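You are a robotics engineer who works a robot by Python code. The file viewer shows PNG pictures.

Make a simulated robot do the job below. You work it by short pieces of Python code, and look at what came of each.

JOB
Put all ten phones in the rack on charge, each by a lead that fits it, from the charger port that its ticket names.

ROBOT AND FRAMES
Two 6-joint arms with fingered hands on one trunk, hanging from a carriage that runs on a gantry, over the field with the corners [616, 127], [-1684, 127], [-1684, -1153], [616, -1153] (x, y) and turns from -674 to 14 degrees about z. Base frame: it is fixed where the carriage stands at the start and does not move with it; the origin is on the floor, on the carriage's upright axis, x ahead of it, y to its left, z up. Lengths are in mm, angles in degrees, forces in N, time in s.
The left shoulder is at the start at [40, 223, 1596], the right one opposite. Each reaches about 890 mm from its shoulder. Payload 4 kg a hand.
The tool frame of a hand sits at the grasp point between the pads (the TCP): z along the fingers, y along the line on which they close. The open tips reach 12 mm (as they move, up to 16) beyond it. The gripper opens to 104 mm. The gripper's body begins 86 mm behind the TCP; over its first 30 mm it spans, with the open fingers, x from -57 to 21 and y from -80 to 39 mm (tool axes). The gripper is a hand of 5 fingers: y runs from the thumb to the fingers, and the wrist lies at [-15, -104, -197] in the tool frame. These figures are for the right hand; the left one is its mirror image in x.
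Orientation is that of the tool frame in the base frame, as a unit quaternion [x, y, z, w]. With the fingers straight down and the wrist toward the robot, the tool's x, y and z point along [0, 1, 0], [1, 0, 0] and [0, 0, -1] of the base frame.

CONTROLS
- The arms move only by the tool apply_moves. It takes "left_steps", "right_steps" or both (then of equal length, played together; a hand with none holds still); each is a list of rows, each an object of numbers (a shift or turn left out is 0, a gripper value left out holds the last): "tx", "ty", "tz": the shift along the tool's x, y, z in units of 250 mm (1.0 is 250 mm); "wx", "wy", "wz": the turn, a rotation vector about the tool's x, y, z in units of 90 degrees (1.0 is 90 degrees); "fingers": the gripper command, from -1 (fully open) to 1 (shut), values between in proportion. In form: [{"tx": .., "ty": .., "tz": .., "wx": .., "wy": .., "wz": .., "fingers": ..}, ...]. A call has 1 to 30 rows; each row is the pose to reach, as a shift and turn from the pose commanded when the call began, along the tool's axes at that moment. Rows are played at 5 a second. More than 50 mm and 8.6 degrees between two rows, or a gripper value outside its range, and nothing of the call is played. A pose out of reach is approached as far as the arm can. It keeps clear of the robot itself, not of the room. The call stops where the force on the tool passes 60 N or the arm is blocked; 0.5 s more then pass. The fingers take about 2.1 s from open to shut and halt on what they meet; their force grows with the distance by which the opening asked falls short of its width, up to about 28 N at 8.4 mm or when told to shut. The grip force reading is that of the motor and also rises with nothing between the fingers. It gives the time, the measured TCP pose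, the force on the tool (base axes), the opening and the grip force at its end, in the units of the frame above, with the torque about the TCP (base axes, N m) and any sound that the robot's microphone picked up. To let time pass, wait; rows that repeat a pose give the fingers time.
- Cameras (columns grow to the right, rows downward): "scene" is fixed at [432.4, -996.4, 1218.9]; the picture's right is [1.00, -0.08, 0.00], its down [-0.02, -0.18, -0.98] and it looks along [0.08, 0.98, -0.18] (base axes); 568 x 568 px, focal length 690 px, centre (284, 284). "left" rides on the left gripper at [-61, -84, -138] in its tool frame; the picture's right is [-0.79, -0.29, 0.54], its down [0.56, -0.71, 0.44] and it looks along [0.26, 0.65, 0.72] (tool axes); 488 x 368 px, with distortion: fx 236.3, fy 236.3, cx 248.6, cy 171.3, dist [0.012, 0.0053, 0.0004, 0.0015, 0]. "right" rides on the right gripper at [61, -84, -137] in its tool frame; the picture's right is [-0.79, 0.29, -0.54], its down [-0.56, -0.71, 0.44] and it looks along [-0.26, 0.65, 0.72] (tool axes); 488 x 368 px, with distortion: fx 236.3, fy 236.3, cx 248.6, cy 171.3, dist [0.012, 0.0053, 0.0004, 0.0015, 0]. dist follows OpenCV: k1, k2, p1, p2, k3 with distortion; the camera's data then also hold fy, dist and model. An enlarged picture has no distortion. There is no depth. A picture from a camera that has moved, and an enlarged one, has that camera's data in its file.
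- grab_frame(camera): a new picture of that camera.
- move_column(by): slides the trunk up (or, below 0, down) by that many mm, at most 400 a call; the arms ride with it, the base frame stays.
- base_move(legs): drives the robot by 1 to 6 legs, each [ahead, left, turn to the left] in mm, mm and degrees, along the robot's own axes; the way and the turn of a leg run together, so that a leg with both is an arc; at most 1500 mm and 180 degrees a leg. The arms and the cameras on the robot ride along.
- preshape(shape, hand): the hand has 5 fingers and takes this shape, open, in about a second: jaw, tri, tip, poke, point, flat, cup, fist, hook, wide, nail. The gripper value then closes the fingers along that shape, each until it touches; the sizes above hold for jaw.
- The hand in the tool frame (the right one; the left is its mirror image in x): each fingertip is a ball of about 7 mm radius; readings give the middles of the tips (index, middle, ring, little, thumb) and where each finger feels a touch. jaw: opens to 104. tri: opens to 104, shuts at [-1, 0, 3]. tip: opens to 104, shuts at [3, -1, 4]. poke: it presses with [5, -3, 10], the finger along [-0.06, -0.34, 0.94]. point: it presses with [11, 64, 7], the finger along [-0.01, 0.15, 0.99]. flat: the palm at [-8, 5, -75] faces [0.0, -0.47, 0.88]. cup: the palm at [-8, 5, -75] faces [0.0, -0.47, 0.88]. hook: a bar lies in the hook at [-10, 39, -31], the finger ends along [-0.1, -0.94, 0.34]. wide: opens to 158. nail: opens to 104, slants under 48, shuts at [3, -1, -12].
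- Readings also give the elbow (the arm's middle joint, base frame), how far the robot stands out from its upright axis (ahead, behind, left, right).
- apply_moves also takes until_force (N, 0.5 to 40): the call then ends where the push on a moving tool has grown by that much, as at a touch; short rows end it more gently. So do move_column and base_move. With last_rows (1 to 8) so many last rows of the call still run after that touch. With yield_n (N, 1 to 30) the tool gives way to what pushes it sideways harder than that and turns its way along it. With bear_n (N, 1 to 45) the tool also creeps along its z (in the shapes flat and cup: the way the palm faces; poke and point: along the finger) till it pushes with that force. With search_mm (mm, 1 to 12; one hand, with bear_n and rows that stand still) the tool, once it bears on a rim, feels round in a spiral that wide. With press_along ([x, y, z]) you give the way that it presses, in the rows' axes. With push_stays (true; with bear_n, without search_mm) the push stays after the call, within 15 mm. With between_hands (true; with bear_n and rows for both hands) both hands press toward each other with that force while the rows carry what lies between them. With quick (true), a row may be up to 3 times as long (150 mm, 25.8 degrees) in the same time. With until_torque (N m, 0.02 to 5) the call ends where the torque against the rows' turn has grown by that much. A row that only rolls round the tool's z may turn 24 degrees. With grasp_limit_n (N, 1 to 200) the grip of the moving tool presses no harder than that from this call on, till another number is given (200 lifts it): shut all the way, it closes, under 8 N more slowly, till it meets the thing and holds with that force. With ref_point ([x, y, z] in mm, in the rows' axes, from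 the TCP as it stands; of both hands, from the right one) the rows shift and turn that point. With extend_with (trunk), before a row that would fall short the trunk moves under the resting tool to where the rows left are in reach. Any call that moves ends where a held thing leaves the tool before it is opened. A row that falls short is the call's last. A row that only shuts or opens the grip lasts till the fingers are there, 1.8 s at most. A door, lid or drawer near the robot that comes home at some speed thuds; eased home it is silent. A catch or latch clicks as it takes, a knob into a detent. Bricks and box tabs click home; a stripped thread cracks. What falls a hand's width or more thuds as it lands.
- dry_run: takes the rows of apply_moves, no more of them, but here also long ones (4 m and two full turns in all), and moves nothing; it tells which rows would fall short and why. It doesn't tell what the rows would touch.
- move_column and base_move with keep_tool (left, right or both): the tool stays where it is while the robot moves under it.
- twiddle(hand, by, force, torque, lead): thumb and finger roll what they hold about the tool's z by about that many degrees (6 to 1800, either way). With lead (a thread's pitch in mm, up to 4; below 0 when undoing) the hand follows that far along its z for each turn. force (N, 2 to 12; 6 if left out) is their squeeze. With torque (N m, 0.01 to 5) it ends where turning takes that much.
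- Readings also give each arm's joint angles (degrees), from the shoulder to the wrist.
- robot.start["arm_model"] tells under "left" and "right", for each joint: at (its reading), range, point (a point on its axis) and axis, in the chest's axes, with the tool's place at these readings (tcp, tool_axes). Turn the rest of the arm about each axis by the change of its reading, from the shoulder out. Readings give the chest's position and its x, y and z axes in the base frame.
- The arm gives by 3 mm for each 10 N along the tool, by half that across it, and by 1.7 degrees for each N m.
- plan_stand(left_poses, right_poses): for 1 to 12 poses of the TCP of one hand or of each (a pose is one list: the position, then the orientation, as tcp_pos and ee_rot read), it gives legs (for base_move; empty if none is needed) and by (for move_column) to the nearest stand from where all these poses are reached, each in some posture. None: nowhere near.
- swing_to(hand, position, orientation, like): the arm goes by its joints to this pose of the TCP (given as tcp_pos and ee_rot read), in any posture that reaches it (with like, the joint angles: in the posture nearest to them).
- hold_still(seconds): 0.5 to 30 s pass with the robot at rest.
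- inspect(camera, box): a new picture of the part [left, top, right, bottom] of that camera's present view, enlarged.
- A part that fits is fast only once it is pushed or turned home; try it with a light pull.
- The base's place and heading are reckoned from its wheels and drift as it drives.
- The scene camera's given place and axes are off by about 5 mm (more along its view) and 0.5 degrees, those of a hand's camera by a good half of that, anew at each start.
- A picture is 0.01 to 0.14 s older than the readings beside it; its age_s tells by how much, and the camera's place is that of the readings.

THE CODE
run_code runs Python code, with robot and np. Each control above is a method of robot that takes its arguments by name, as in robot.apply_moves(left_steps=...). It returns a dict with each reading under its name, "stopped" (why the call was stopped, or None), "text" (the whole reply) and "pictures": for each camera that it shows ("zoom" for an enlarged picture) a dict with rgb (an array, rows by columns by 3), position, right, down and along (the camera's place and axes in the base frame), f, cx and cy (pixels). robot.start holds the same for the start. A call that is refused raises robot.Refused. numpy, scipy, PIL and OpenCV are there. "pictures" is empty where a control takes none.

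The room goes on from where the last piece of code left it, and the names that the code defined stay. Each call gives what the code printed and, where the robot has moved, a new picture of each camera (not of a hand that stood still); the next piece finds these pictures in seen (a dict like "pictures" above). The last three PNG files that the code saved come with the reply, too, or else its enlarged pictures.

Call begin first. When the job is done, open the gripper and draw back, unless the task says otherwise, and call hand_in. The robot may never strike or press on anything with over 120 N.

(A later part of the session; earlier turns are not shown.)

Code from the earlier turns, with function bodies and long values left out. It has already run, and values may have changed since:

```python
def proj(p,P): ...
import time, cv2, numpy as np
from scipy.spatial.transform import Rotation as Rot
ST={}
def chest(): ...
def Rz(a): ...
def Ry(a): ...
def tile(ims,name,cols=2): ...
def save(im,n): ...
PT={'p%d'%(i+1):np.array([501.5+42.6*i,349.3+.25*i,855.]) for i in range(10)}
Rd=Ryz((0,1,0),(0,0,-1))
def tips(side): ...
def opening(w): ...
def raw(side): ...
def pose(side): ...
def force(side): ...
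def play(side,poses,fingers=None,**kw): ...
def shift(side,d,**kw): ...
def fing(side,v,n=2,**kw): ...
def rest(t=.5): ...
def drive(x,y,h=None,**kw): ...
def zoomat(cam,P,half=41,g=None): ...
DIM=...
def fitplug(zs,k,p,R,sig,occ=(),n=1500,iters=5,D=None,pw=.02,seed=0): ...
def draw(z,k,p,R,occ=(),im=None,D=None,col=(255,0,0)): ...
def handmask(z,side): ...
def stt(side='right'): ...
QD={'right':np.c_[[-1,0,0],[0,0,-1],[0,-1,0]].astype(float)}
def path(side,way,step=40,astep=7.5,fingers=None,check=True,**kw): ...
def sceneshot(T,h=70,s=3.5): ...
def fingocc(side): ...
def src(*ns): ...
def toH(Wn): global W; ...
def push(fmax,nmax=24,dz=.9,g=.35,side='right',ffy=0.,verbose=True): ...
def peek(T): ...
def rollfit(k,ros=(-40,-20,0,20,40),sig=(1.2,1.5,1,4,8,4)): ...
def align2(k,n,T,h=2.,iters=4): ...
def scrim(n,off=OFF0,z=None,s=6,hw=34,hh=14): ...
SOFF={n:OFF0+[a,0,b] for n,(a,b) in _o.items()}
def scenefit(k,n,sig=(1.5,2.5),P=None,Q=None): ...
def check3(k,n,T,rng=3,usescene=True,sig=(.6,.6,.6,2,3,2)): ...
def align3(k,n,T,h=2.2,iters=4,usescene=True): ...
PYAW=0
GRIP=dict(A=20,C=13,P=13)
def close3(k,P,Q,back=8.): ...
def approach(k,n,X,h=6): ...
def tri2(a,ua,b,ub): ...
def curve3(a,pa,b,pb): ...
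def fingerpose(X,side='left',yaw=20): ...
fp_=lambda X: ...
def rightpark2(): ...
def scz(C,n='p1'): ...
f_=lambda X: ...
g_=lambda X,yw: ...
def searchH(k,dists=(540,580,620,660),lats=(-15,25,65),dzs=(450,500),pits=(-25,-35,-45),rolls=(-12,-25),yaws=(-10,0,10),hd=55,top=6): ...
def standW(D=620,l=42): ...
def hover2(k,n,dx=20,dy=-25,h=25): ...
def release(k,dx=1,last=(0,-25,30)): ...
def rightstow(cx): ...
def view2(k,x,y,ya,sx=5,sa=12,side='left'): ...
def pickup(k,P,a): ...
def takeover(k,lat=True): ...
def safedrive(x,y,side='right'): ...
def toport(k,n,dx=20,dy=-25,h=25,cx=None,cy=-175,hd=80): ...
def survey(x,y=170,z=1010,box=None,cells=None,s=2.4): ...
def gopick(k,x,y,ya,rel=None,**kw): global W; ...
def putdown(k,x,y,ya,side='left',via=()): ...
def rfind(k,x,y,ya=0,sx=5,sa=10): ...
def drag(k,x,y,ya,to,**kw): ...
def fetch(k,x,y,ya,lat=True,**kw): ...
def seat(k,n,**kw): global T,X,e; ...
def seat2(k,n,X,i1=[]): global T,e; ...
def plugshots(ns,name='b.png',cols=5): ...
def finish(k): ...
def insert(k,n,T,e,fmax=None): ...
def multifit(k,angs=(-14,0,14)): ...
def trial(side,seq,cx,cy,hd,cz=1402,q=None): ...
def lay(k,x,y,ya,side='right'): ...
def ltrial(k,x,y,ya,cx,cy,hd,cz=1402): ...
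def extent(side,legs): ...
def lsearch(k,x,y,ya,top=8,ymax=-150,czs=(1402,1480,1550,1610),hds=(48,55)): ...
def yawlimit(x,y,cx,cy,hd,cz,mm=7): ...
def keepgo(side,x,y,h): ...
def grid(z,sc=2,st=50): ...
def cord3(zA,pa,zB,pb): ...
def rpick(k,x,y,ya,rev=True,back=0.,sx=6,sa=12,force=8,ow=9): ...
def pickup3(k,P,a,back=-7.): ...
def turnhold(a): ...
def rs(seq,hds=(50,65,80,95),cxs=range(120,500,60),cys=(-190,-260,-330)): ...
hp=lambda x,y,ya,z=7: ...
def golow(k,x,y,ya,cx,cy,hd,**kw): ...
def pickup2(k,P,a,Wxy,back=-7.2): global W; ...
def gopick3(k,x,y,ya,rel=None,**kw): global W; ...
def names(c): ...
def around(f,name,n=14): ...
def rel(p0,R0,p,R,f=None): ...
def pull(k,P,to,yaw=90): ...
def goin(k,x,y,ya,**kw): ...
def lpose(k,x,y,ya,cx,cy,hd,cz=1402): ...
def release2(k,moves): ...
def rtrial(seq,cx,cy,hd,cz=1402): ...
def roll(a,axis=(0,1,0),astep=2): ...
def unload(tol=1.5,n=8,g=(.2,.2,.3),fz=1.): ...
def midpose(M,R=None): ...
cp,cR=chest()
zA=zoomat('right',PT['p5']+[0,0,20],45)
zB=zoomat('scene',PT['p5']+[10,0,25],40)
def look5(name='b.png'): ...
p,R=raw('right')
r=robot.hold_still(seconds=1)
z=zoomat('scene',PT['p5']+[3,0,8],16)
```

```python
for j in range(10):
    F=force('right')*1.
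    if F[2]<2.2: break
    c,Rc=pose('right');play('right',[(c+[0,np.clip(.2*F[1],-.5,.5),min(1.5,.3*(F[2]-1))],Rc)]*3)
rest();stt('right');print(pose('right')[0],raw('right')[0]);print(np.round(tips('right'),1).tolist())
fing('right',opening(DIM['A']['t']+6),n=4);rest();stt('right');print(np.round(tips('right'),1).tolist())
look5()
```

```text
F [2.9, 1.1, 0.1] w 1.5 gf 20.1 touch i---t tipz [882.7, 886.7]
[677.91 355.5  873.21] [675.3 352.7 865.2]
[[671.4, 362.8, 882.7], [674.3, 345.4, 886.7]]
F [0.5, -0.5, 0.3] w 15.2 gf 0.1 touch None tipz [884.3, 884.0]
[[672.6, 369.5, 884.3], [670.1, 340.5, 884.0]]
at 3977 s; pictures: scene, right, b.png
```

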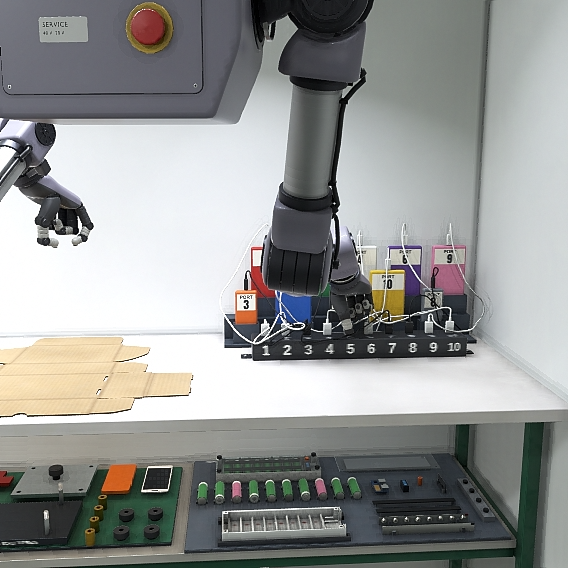

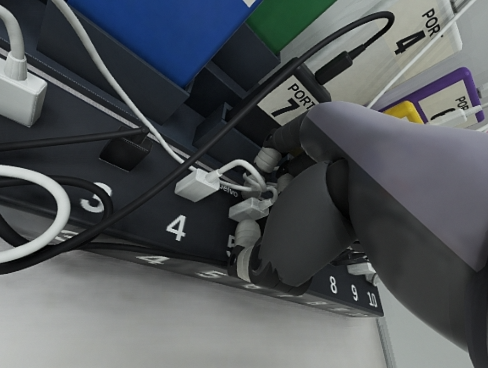

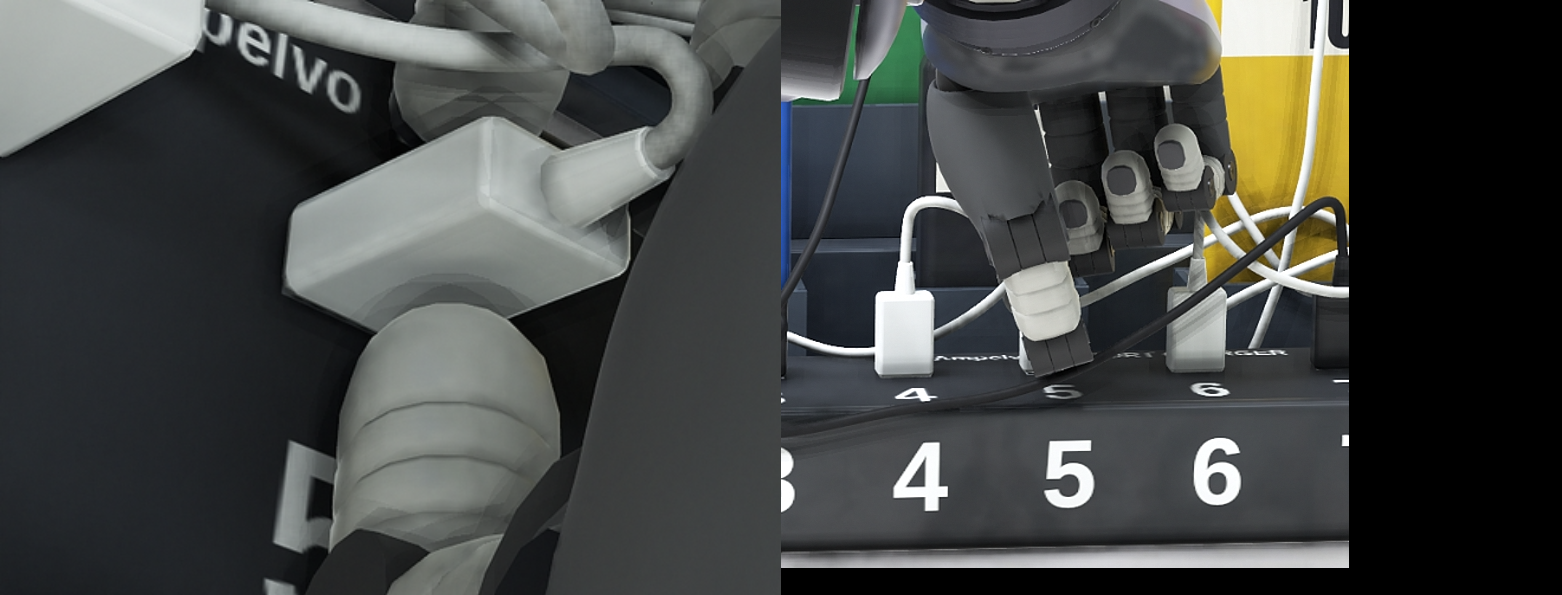

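```python
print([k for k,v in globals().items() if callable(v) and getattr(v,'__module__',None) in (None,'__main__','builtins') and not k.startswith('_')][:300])
print(pose('right')[0],raw('right')[0])
def seatfit(n,k='A',half=36):
    z=zoomat('right',PT[n]+[0,0,14],half);handmask(z,'right');occ=fingocc('right')
    P0=PT[n]+[0,0,DIM[k]['l']/2+.6];Q0=QD['right']
    P1,Q1,s,d=fitplug([z],k,P0,Q0,(1.5,1.5,1.2,2.5,3,3),occ,n=3000,pw=.02)
    print(n,(P1-PT[n]).round(1),np.degrees(Rot.from_matrix(Q1@QD['right'].T).as_rotvec()).round(1),round(s,2))
    return draw(z,k,P1,Q1,occ)
tile([seatfit('p5'),seatfit('p4')],'a.png',2)
```

```text
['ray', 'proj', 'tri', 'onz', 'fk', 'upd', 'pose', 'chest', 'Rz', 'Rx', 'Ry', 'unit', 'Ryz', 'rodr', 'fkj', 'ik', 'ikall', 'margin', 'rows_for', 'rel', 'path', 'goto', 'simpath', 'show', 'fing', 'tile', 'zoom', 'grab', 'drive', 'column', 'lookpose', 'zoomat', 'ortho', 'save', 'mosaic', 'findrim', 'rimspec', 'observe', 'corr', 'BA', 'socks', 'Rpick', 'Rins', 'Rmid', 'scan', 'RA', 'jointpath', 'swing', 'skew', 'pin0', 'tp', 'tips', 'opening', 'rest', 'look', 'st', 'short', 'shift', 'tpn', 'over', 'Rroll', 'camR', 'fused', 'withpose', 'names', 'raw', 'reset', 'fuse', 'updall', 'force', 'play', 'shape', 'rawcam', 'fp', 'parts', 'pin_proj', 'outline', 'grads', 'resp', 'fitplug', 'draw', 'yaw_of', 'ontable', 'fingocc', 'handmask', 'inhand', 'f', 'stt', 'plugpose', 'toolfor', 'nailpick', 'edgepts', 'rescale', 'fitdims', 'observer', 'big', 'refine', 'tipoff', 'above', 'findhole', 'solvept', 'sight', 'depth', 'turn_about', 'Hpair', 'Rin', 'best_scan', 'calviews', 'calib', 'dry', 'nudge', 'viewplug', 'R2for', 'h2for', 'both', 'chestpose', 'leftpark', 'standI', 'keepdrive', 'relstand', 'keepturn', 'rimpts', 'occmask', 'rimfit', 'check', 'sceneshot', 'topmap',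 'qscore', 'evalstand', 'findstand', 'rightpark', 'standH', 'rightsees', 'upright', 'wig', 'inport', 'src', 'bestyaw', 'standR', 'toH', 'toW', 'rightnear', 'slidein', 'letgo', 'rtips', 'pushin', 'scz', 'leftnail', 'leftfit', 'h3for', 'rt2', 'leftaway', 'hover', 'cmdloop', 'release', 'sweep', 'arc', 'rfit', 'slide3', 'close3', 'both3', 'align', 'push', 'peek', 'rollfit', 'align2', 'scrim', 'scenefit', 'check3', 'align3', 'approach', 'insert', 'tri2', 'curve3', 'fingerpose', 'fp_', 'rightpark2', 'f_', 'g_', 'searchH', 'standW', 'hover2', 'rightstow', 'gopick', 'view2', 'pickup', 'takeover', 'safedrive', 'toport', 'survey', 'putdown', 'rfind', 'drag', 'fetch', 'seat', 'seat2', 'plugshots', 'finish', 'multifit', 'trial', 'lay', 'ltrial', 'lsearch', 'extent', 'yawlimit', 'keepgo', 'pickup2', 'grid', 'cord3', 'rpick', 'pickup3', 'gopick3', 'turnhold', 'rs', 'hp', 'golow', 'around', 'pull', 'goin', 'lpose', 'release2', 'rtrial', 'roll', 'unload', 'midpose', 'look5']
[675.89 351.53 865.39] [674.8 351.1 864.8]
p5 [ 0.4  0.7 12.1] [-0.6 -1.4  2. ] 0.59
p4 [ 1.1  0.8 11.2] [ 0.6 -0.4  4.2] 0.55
at 3977 s; pictures: a.png
```

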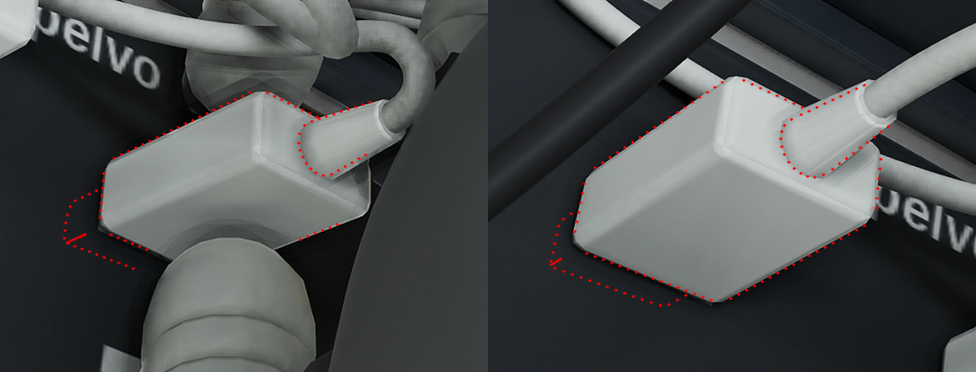

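```python
i,t=tips('right');m=(i+t)/2;print(m)
c,Rc=pose('right');Rr=Ry(5);tgt=np.array([668.3,351.8,881.])
path('right',[(tgt+Rr@(c-m),Rr@Rc)],step=1.5,astep=2);rest();stt('right')
fing('right',1,n=5,grasp_limit_n=6);fing('right',1,n=5,grasp_limit_n=GRIP['A']);stt('right');print(np.round(tips('right'),1).tolist())
unload(tol=1.2,n=4,fz=0.5)
snap,F=push(13,dz=.9,nmax=14,g=.2);print(snap);stt('right')
p,R=raw('right')
for x in ST['right_touch']:
    if x is not None: print('touch',(p+R@np.array(x)).round(1))
look5()
```

```text
[669.39 351.13 876.38]
F [0.0, 0.6, 0.3] w 14.6 gf 0.1 touch None tipz [880.9, 881.0]
F [-0.2, 0.3, -1.0] w 2.8 gf 19.7 touch i---t tipz [880.9, 881.6]
[[666.2, 359.5, 880.9], [669.3, 341.3, 881.6]]
F [0.0, -0.4, 1.5] w 3.2 gf 20.5 touch i---t tipz [880.4, 881.0]
0.9/0.2:(-0,-2,4.6) 1.8/0.3:(-0,-1,6.6) 2.7/1.3:(-2,-2,7.5) 3.6/1.8:(-1,-3,9.7) 4.5/1.4:(-1,-3,9.6) 5.4/2.4:(-0,-2,10.1) 6.3/2.5:(-2,-2,11.9) 7.2/2.8:(-2,-3,13.5) | lat [-0.7 -1.8] gf 19.9
False
F [-1.5, -3.4, 13.5] w 4.8 gf 19.9 touch i---t tipz [873.2, 874.4]
touch [670.1 356.7 874.4]
touch [666.3 348.5 873.4]
at 3989 s; pictures: scene, right, b.png
```

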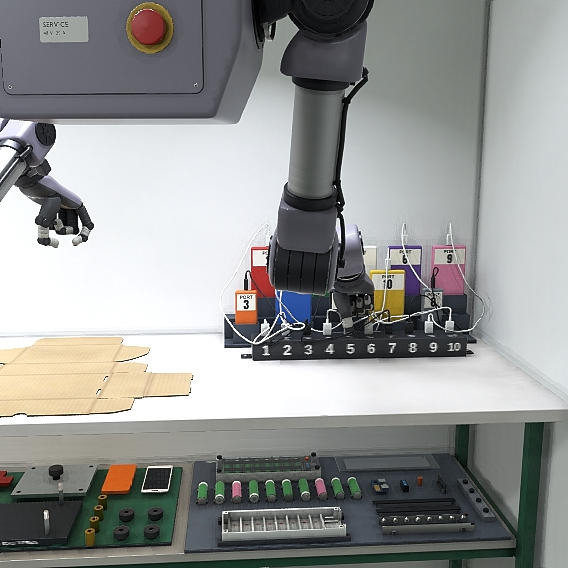

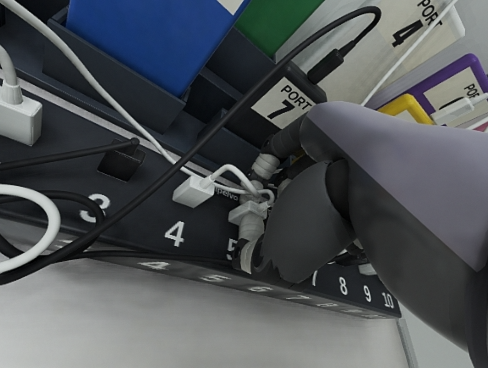

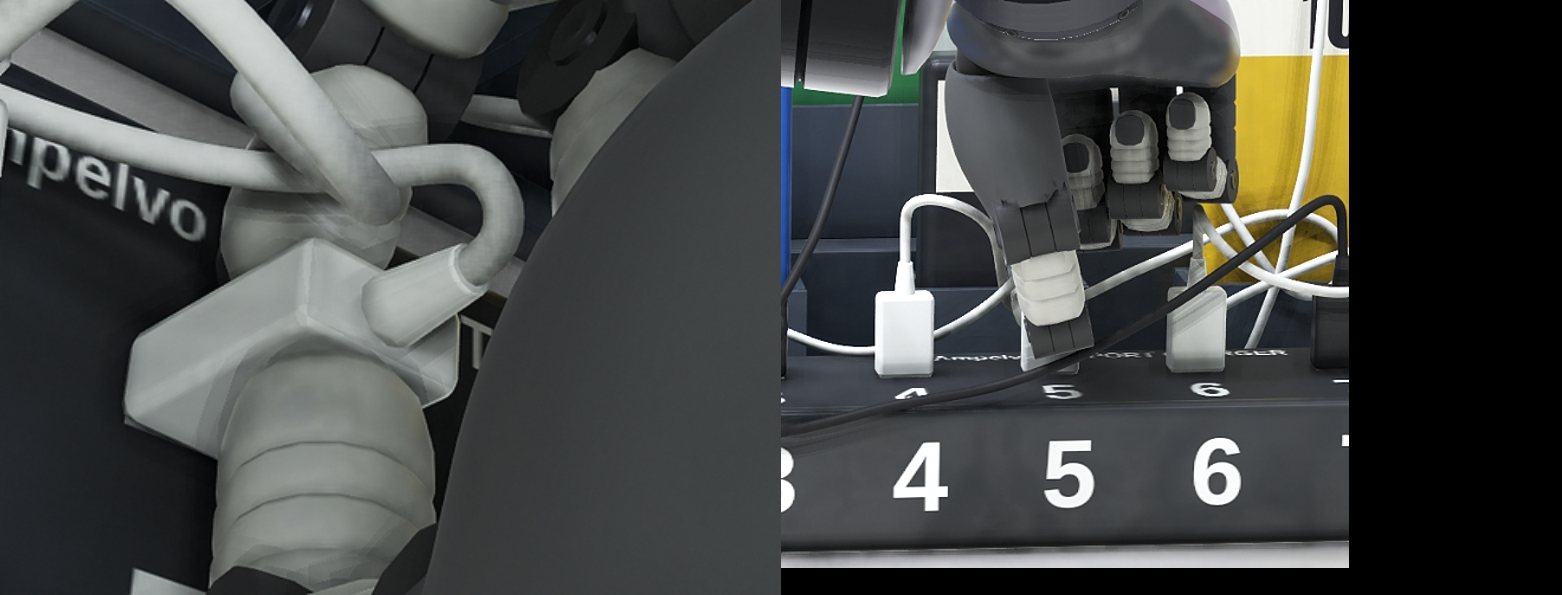

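```python
unload(tol=1.3,n=8,fz=0.)
im0=sceneshot(PT['p5']);log=[]
for j in range(8):
    F=force('right')*1.;log.append((round(float(raw('right')[0][2]),1),F.round(1).tolist()))
    if F[2]<-3: break
    c,Rc=pose('right');r=play('right',[(c+[np.clip(.15*F[0],-.4,.4),np.clip(.15*F[1],-.4,.4),.7],Rc)]*3)
    if r.get('heard'): print(r.get('heard'))
print(log);stt('right')
tile([im0,sceneshot(PT['p5']),seatfit('p5')],'a.png',3)
```

```text
F [0.8, 0.8, 0.6] w 3.0 gf 19.5 touch i---t tipz [880.6, 881.0]
[(868.0, [0.8, 0.8, 0.6]), (867.9, [0.6, 0.7, -1.6]), (868.1, [-0.3, 2.0, -3.2])]
F [-0.3, 2.0, -3.2] w 1.7 gf 19.7 touch i---t tipz [881.1, 882.1]
p5 [-0.1 -0.2 11.3] [ 0.6 -1.   1. ] 0.55
at 3996 s; pictures: scene, right, a.png
```

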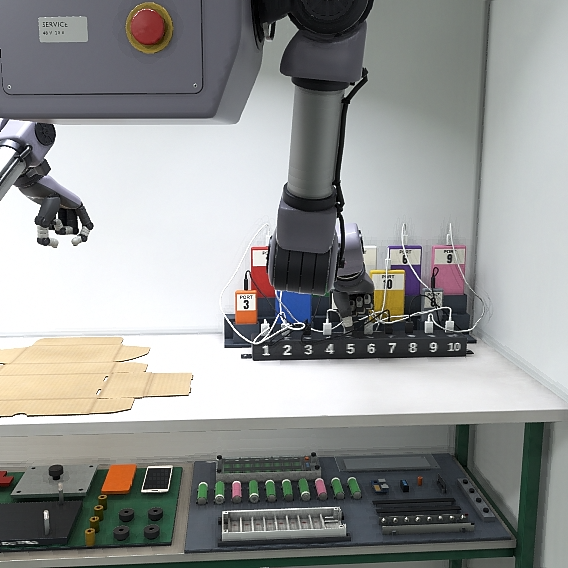

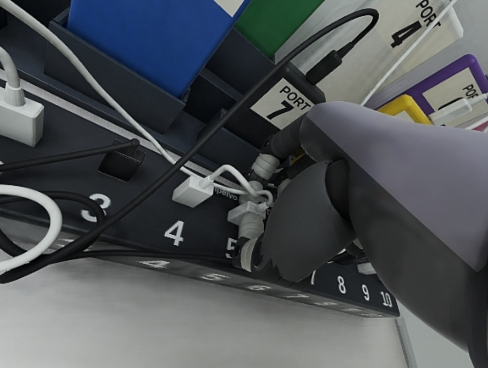

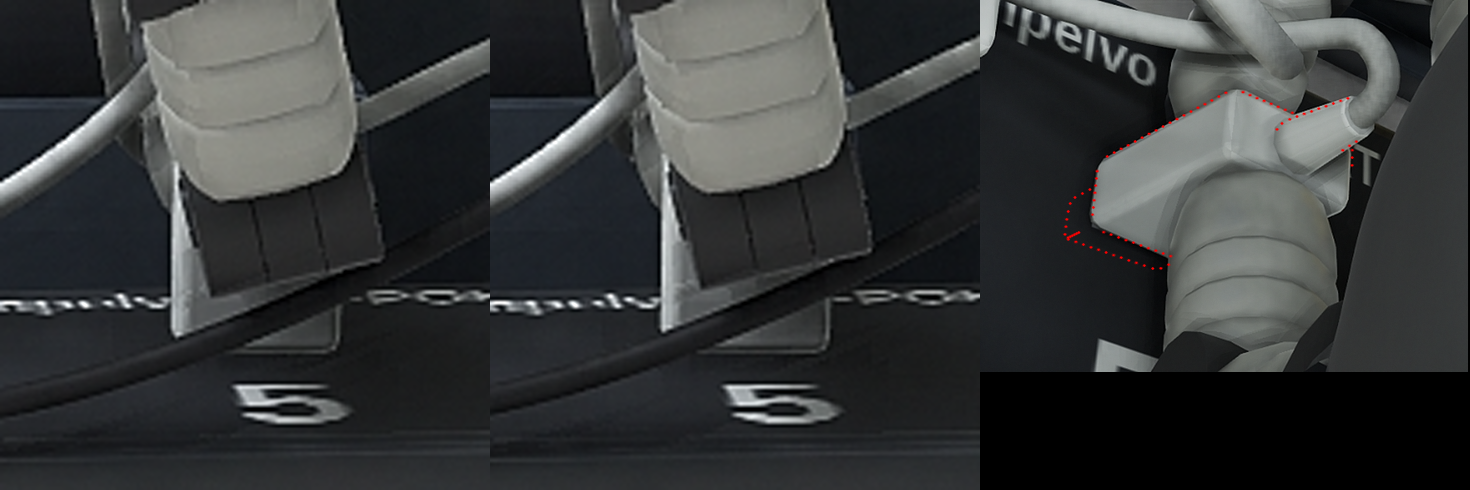

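```python
snap,F=push(8,dz=.9,nmax=10,g=.15)
unload(tol=1.2,n=8,fz=0.7)
fing('right',opening(22),n=5);stt('right')
for d in ([0,2.5,4],[0,0,10],[0,0,12]):
    r=shift('right',d,step=3,until_force=2.5);stt('right')
    if r['stopped']: print('stopped');break
zA=zoomat('right',PT['p5']+[0,0,35],70);zB=zoomat('scene',PT['p5']+[0,0,30],50)
tile([cv2.resize(zA['rgb'],None,fx=1.6,fy=1.6),zB['rgb']],'b.png',2)
```

```text
0.9/0.0:(1,-1,-0.7) 1.8/0.0:(0,-2,-0.1) 2.7/0.1:(-2,-3,-0.3) 3.6/0.2:(-2,-2,1.8) 4.5/-0.4:(-3,-1,4.4) 5.4/-0.3:(-1,-1,6.2) 6.3/-0.1:(-2,-2,7.4) 7.2/0.9:(-1,-3,8.9) | lat [-0.9 -1. ] gf 20.1
F [0.5, 0.1, 0.5] w 2.5 gf 19.5 touch i---t tipz [879.5, 880.0]
F [1.0, -0.1, 0.6] w 22.3 gf 0.1 touch None tipz [880.3, 879.0]
F [-0.6, -0.1, 0.8] w 22.3 gf 0.0 touch None tipz [884.1, 882.8]
F [0.2, -0.5, -0.8] w 22.3 gf 0.1 touch None tipz [893.8, 892.6]
F [0.3, -0.8, -0.2] w 22.3 gf 0.1 touch None tipz [905.8, 904.6]
at 4011 s; pictures: scene, right, b.png
```

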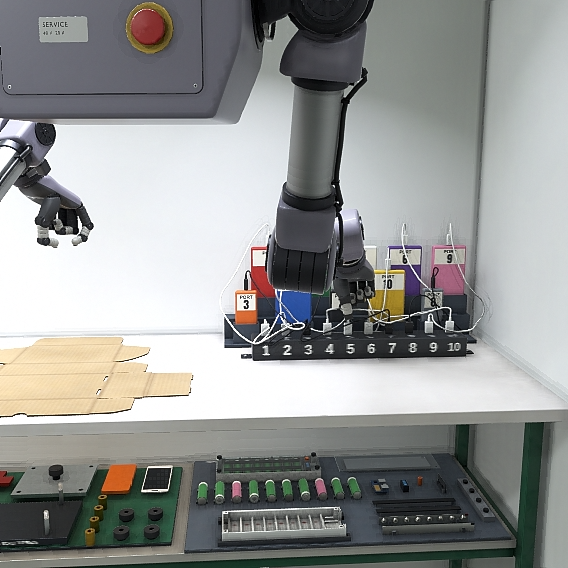

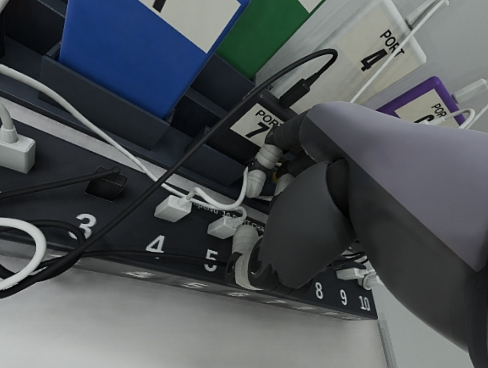

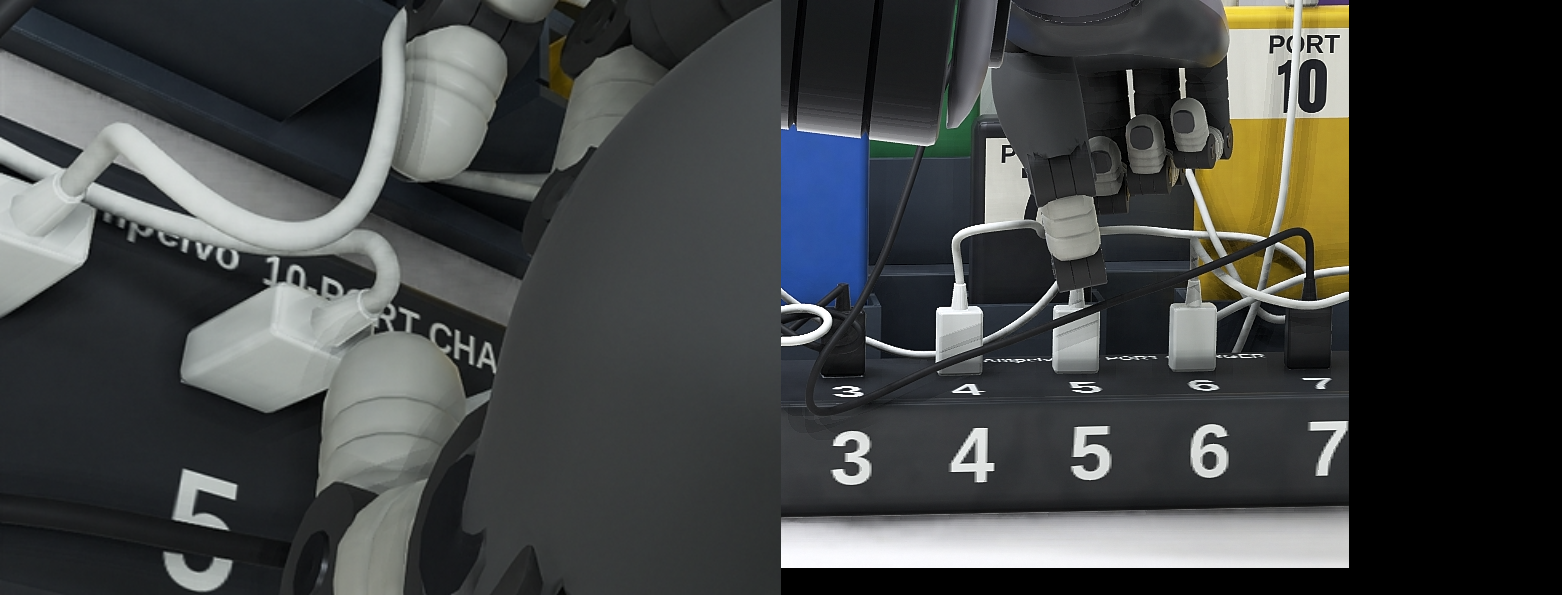

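```python
for d in ([0,0,15],[0,-8,22],[0,-30,15],[0,-60,15]):
    r=shift('right',d,step=6,until_force=2.5);stt('right')
    if r['stopped']: print('stopped');break
p,R=pose('right');path('right',[(np.array([700,150,1100.]),Rd)]);
cp,cR=chest();drive(cp[0]-330,-330,80)
plugshots(['p%d'%j for j in range(1,11)],'a.png')
plugshots(['f%d'%j for j in range(1,11)],'b.png')
z=zoomat('scene',np.array([700,400,950.]),290);save(cv2.resize(z['rgb'],None,fx=2.5,fy=2.5,interpolation=cv2.INTER_CUBIC),'c.png')
```

```text
F [0.3, -0.3, 0.2] w 22.3 gf 0.1 touch None tipz [921.0, 919.8]
F [0.6, -0.6, 0.3] w 22.3 gf 0.1 touch None tipz [942.9, 941.7]
F [-0.5, 0.3, -0.4] w 22.3 gf 0.0 touch None tipz [958.0, 956.8]
F [0.7, 0.4, 0.1] w 22.3 gf 0.0 touch None tipz [972.8, 971.6]
Traceback (most recent call last):
  File "code419", line 4, in <module>
    p,R=pose('right');path('right',[(np.array([700,150,1100.]),Rd)]);
                      ~~~~^^^^^^^^^^^^^^^^^^^^^^^^^^^^^^^^^^^^^^^^^^
  File "code61", line 7, in path
    return _path2(side,way,step,astep,fingers,check,**kw)
RuntimeError: path check {'q': array([ -9.,  40.,   0., 144.,  32., -88.,  24.]), 'margin': 0, 'err': np.float64(2.7), 'jump': 20, 'maxx': 766, 'maxy': 157, 'minz': 1058}
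at 4019 s; pictures: scene, right
```

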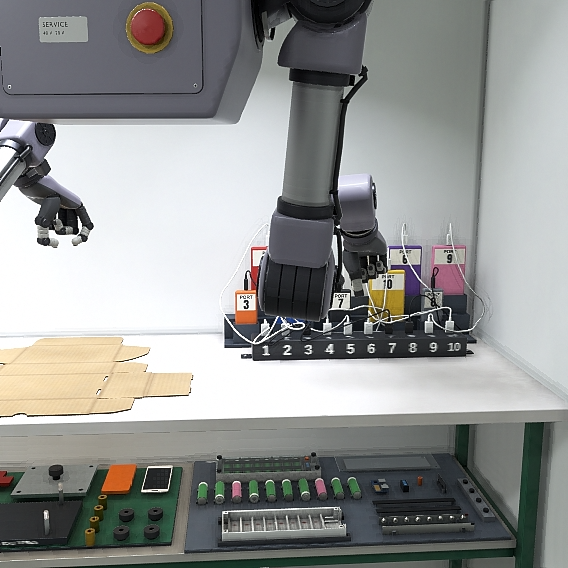

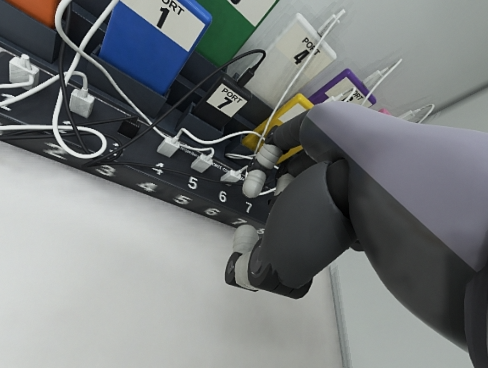

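```python
cp,cR=chest();drive(cp[0],-290,80);drive(cp[0]-330,-290,80)
plugshots(['p%d'%j for j in range(1,11)],'a.png')
plugshots(['f%d'%j for j in range(1,11)],'b.png')
z=zoomat('scene',np.array([715,400,950.]),155);save(cv2.resize(z['rgb'],None,fx=2.5,fy=2.5,interpolation=cv2.INTER_CUBIC),'c.png')
```

```text
at 4024 s; pictures: scene, right, left, a.png, b.png, c.png
```

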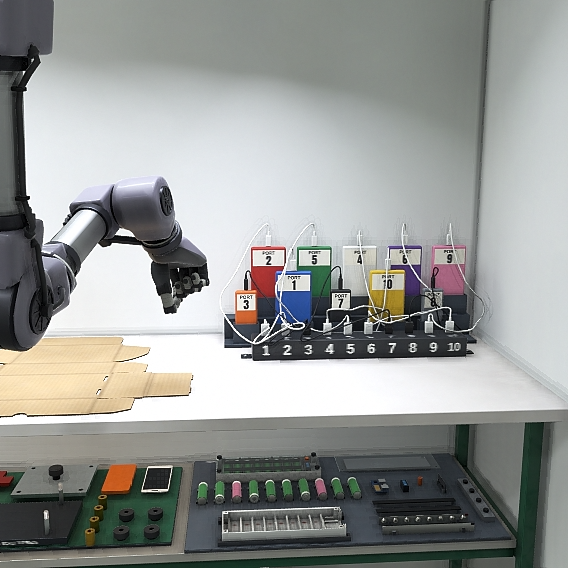

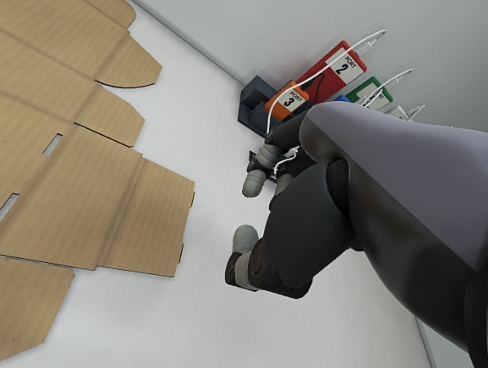

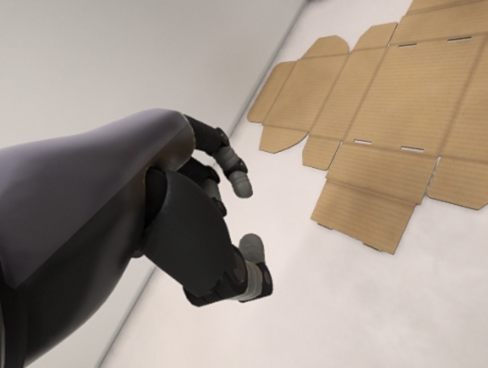

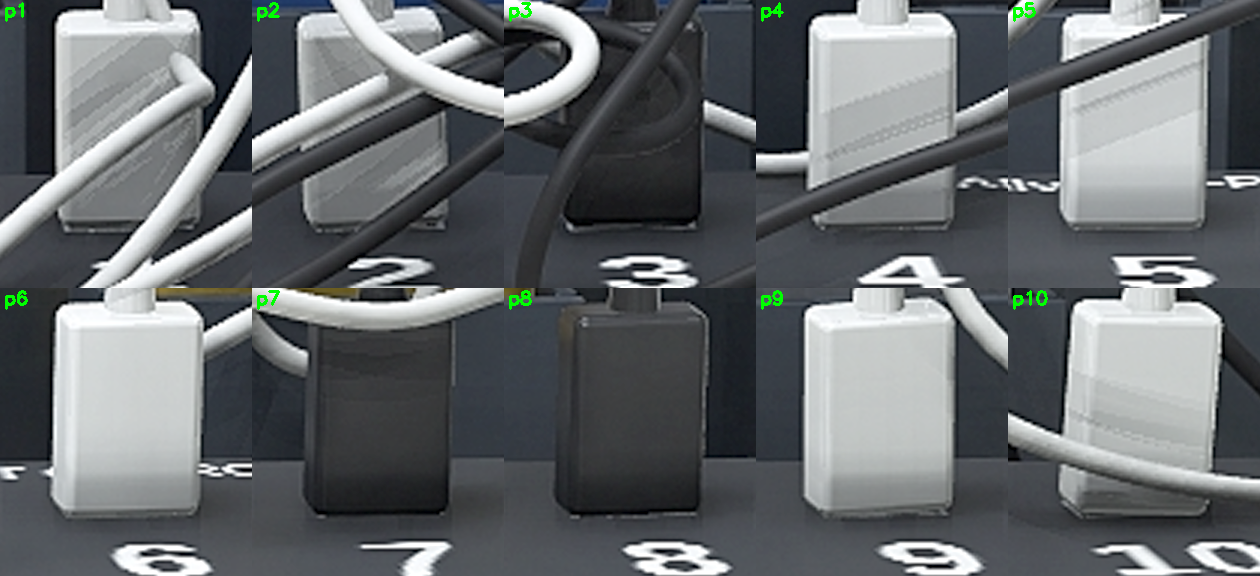

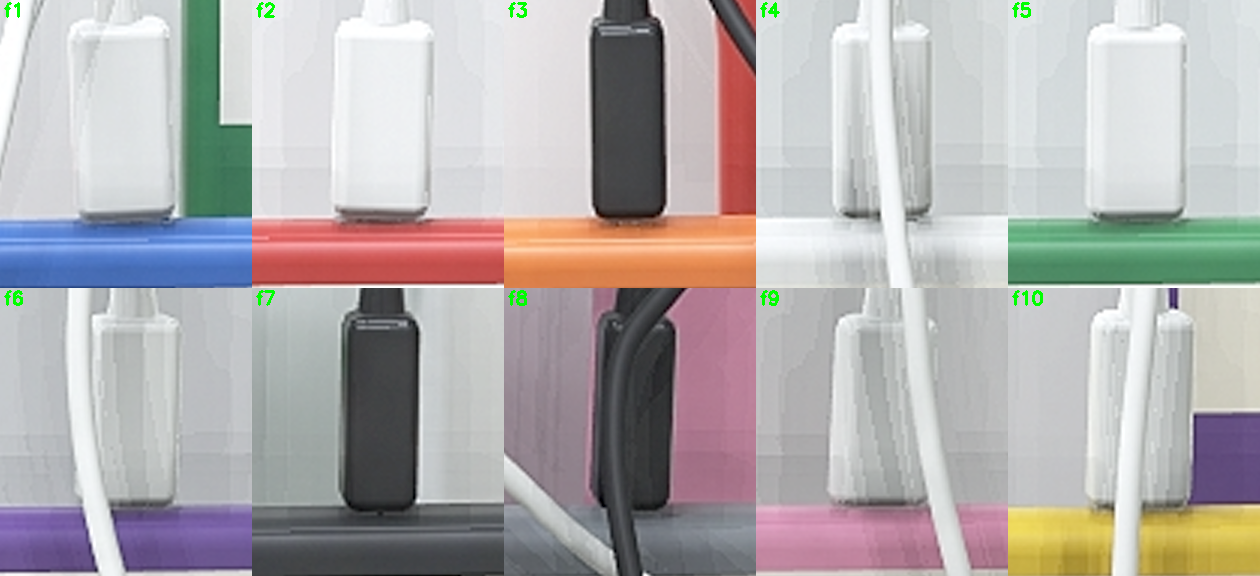

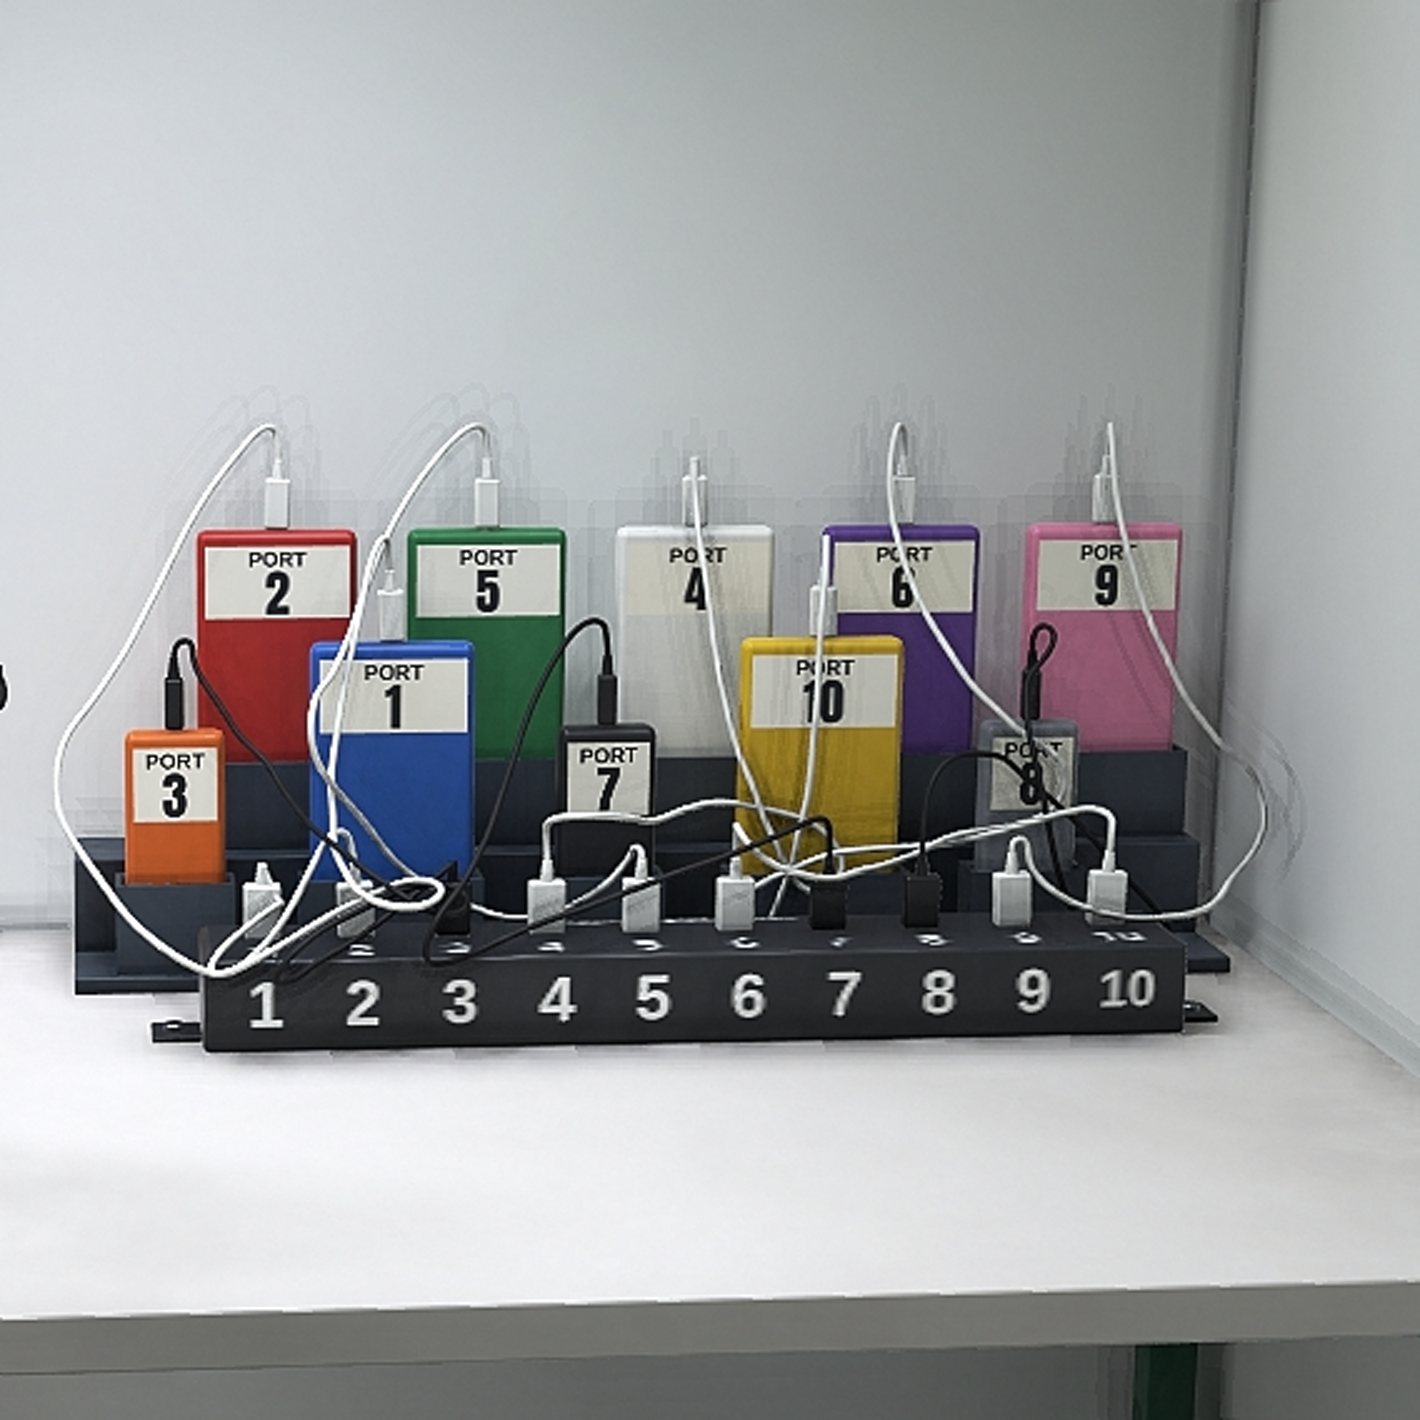

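```python
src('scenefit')
kind={**{'p%d'%j:'A' for j in range(1,11)},**{'f%d'%j:('P' if j in(3,7,8) else 'C') for j in range(1,11)}}
for n,k in kind.items():
    try:
        Q=Rz(PYAW if k=='P' else 0)@QD['right'];P=PT[n]+[0,0,DIM[k]['l']/2+.6]
        print(n,k,'bl',DIM[k]['bl'],end=' ');es,s,im=scenefit(k,n,sig=(1,1.5),P=P,Q=Q)
    except Exception as ex: print(n,'ERR',str(ex)[:80])
def gapshots(ns,name):
    ims=[]
    for n in ns:
        z=dict(zoomat('scene',PT[n]+[0,0,5],40));z['position']=np.array(z['position'])-SOFF[n];u,v=proj(z,PT[n]+[0,0,1]);sc=4;hw,hh=42,22
        im=cv2.warpAffine(z['rgb'],np.array([[sc,0,-(u-.5)*sc+hw*sc],[0,sc,-(v-.5)*sc+hh*sc]]),(2*hw*sc,2*hh*sc),flags=cv2.INTER_CUBIC)
        im=(255*(im/255.)**.6).astype(np.uint8);cv2.putText(im,n,(4,16),0,.6,(0,255,0),2);ims.append(im)
    tile(ims,name,5)
gapshots(list(kind),'a.png')
```

```text
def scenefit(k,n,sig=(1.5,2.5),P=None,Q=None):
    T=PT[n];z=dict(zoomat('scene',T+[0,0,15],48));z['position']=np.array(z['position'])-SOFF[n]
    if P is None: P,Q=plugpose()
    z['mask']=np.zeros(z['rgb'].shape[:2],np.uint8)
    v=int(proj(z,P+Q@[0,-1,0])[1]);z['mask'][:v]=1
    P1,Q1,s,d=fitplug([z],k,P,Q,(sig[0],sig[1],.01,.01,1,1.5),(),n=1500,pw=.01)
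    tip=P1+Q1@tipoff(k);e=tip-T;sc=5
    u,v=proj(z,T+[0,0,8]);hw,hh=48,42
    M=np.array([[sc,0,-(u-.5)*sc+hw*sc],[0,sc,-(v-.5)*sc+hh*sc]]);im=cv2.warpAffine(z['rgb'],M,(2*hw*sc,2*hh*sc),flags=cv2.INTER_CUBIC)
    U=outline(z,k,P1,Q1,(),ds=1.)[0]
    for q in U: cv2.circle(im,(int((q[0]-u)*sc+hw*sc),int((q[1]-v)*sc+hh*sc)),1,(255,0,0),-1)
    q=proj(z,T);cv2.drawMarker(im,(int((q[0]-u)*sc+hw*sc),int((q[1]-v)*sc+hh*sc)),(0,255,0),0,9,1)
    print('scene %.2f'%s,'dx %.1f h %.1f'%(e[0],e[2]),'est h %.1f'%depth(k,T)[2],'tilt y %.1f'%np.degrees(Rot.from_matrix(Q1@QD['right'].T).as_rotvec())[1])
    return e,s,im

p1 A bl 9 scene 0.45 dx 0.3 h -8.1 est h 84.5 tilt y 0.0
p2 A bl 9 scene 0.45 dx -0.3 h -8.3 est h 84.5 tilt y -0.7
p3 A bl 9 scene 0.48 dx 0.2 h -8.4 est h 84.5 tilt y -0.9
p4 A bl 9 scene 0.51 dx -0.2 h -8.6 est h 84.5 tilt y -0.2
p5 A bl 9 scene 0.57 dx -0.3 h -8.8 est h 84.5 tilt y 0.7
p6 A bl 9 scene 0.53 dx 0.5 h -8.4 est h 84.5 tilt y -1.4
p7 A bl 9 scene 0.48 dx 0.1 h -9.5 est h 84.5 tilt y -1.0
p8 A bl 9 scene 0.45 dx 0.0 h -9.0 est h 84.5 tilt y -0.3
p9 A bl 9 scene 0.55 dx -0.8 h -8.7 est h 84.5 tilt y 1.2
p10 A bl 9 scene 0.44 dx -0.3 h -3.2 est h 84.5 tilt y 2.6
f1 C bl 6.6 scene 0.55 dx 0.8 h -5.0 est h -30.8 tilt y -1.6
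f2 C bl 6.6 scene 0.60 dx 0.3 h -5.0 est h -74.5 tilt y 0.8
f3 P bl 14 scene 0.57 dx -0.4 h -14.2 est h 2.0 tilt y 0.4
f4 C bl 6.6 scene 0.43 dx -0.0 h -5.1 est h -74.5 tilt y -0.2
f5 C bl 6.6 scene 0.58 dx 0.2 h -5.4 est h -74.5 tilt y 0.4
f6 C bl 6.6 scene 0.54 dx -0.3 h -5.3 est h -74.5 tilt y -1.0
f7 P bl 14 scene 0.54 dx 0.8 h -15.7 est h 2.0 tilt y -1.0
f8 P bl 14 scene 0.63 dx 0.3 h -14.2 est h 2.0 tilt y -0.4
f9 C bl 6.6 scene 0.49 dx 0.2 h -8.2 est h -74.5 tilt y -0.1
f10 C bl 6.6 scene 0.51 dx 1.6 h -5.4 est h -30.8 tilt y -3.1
at 4024 s; pictures: a.png
```

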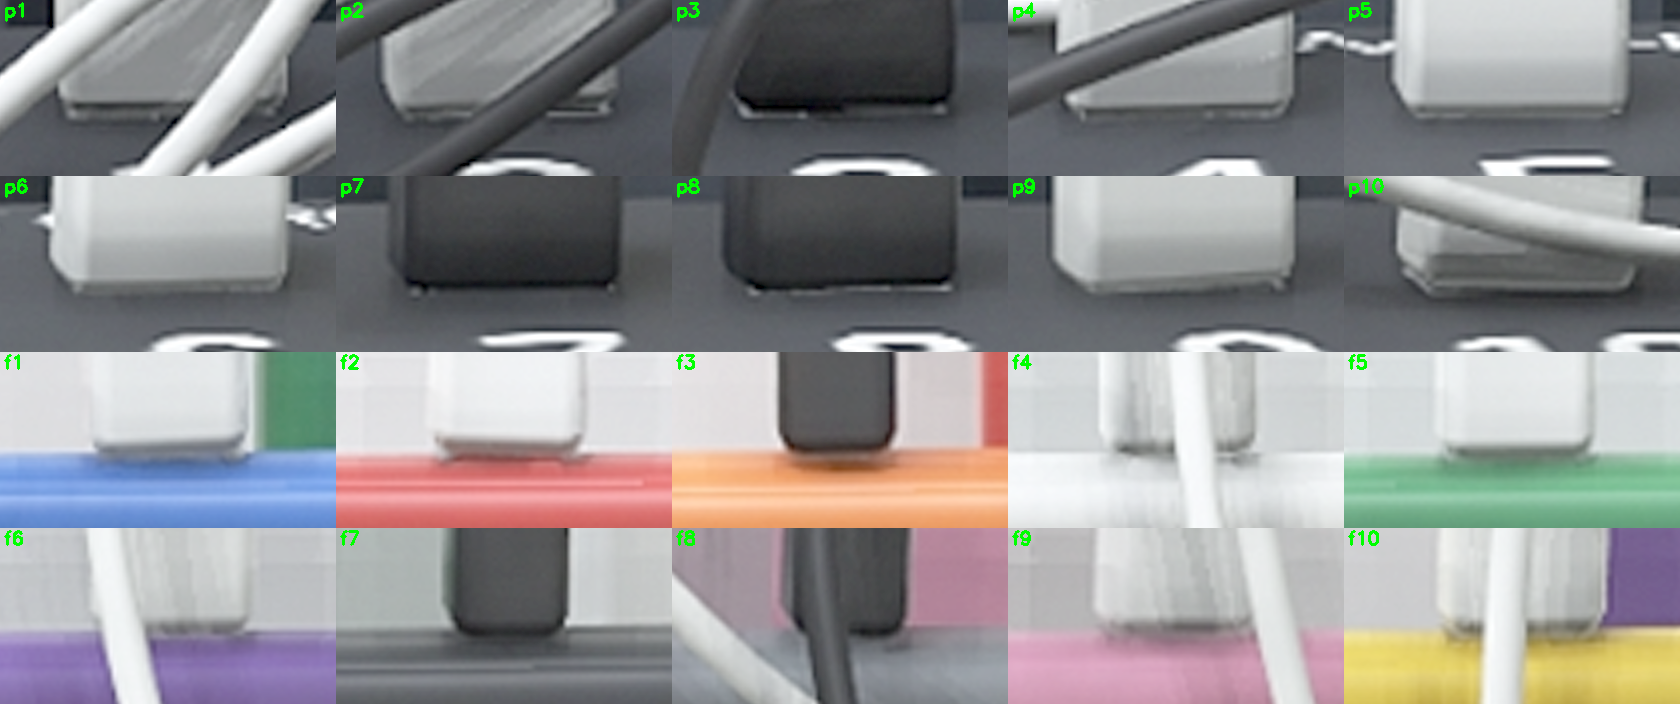

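```python
cp,cR=chest();p,R=pose('right');print(p,cp)
shift('right',[0,0,25],step=25)
ims=[];views=[]
for tx,ns in ((590,['p1','p2','p3']),(730,['p4','p5','p6','p7']),(860,['p8','p9','p10'])):
    cp,cR=chest();p,R=pose('right')
    drive(cp[0]+tx-p[0],cp[1]+(215-p[1]),80);rest()
    for n in ns: ims.append(seatfit(n,half=26))
    views.append(zoomat('right',np.array([tx-70,365,905.]),130))
tile([cv2.resize(x,None,fx=.75,fy=.75) for x in ims],'a.png',5)
save(cv2.resize(views[0]['rgb'],None,fx=2.6,fy=2.6,interpolation=cv2.INTER_CUBIC),'b.png')
save(cv2.resize(views[2]['rgb'],None,fx=2.6,fy=2.6,interpolation=cv2.INTER_CUBIC),'c.png')
```

```text
[345.7 142.3 961.7] [  -9.5 -288.8 1402.8]
p1 [ 0.4 -0.5 12.1] [ 0.4 -0.5 -0. ] 0.52
p2 [-0.6 -0.3 11.8] [ 0.7 -2.3  1.2] 0.56
p3 [ 0.   0.  11.2] [-0.1  1.4 -1.4] 0.43
p4 [ 0.2 -0.8 12.2] [ 1.4 -0.   0.7] 0.65
p5 [-0.1 -0.4 11.8] [ 0.1 -0.3 -0.9] 0.69
p6 [ 0.  -0.2 11.6] [ 1.2 -0.2 -0.9] 0.53
p7 [-0.1 -0.4 11.4] [ 0.1 -0.   1.8] 0.39
p8 [ 0.1 -0.3 11.1] [-0.2 -0.1  0.7] 0.52
p9 [-0.4 -0.2 11.2] [ 1.6 -2.3  0.3] 0.6
p10 [ 0.9 -0.2 12. ] [ 2.8  0.4 -0.9] 0.59
at 4033 s; pictures: scene, right, left, a.png, b.png, c.png
```

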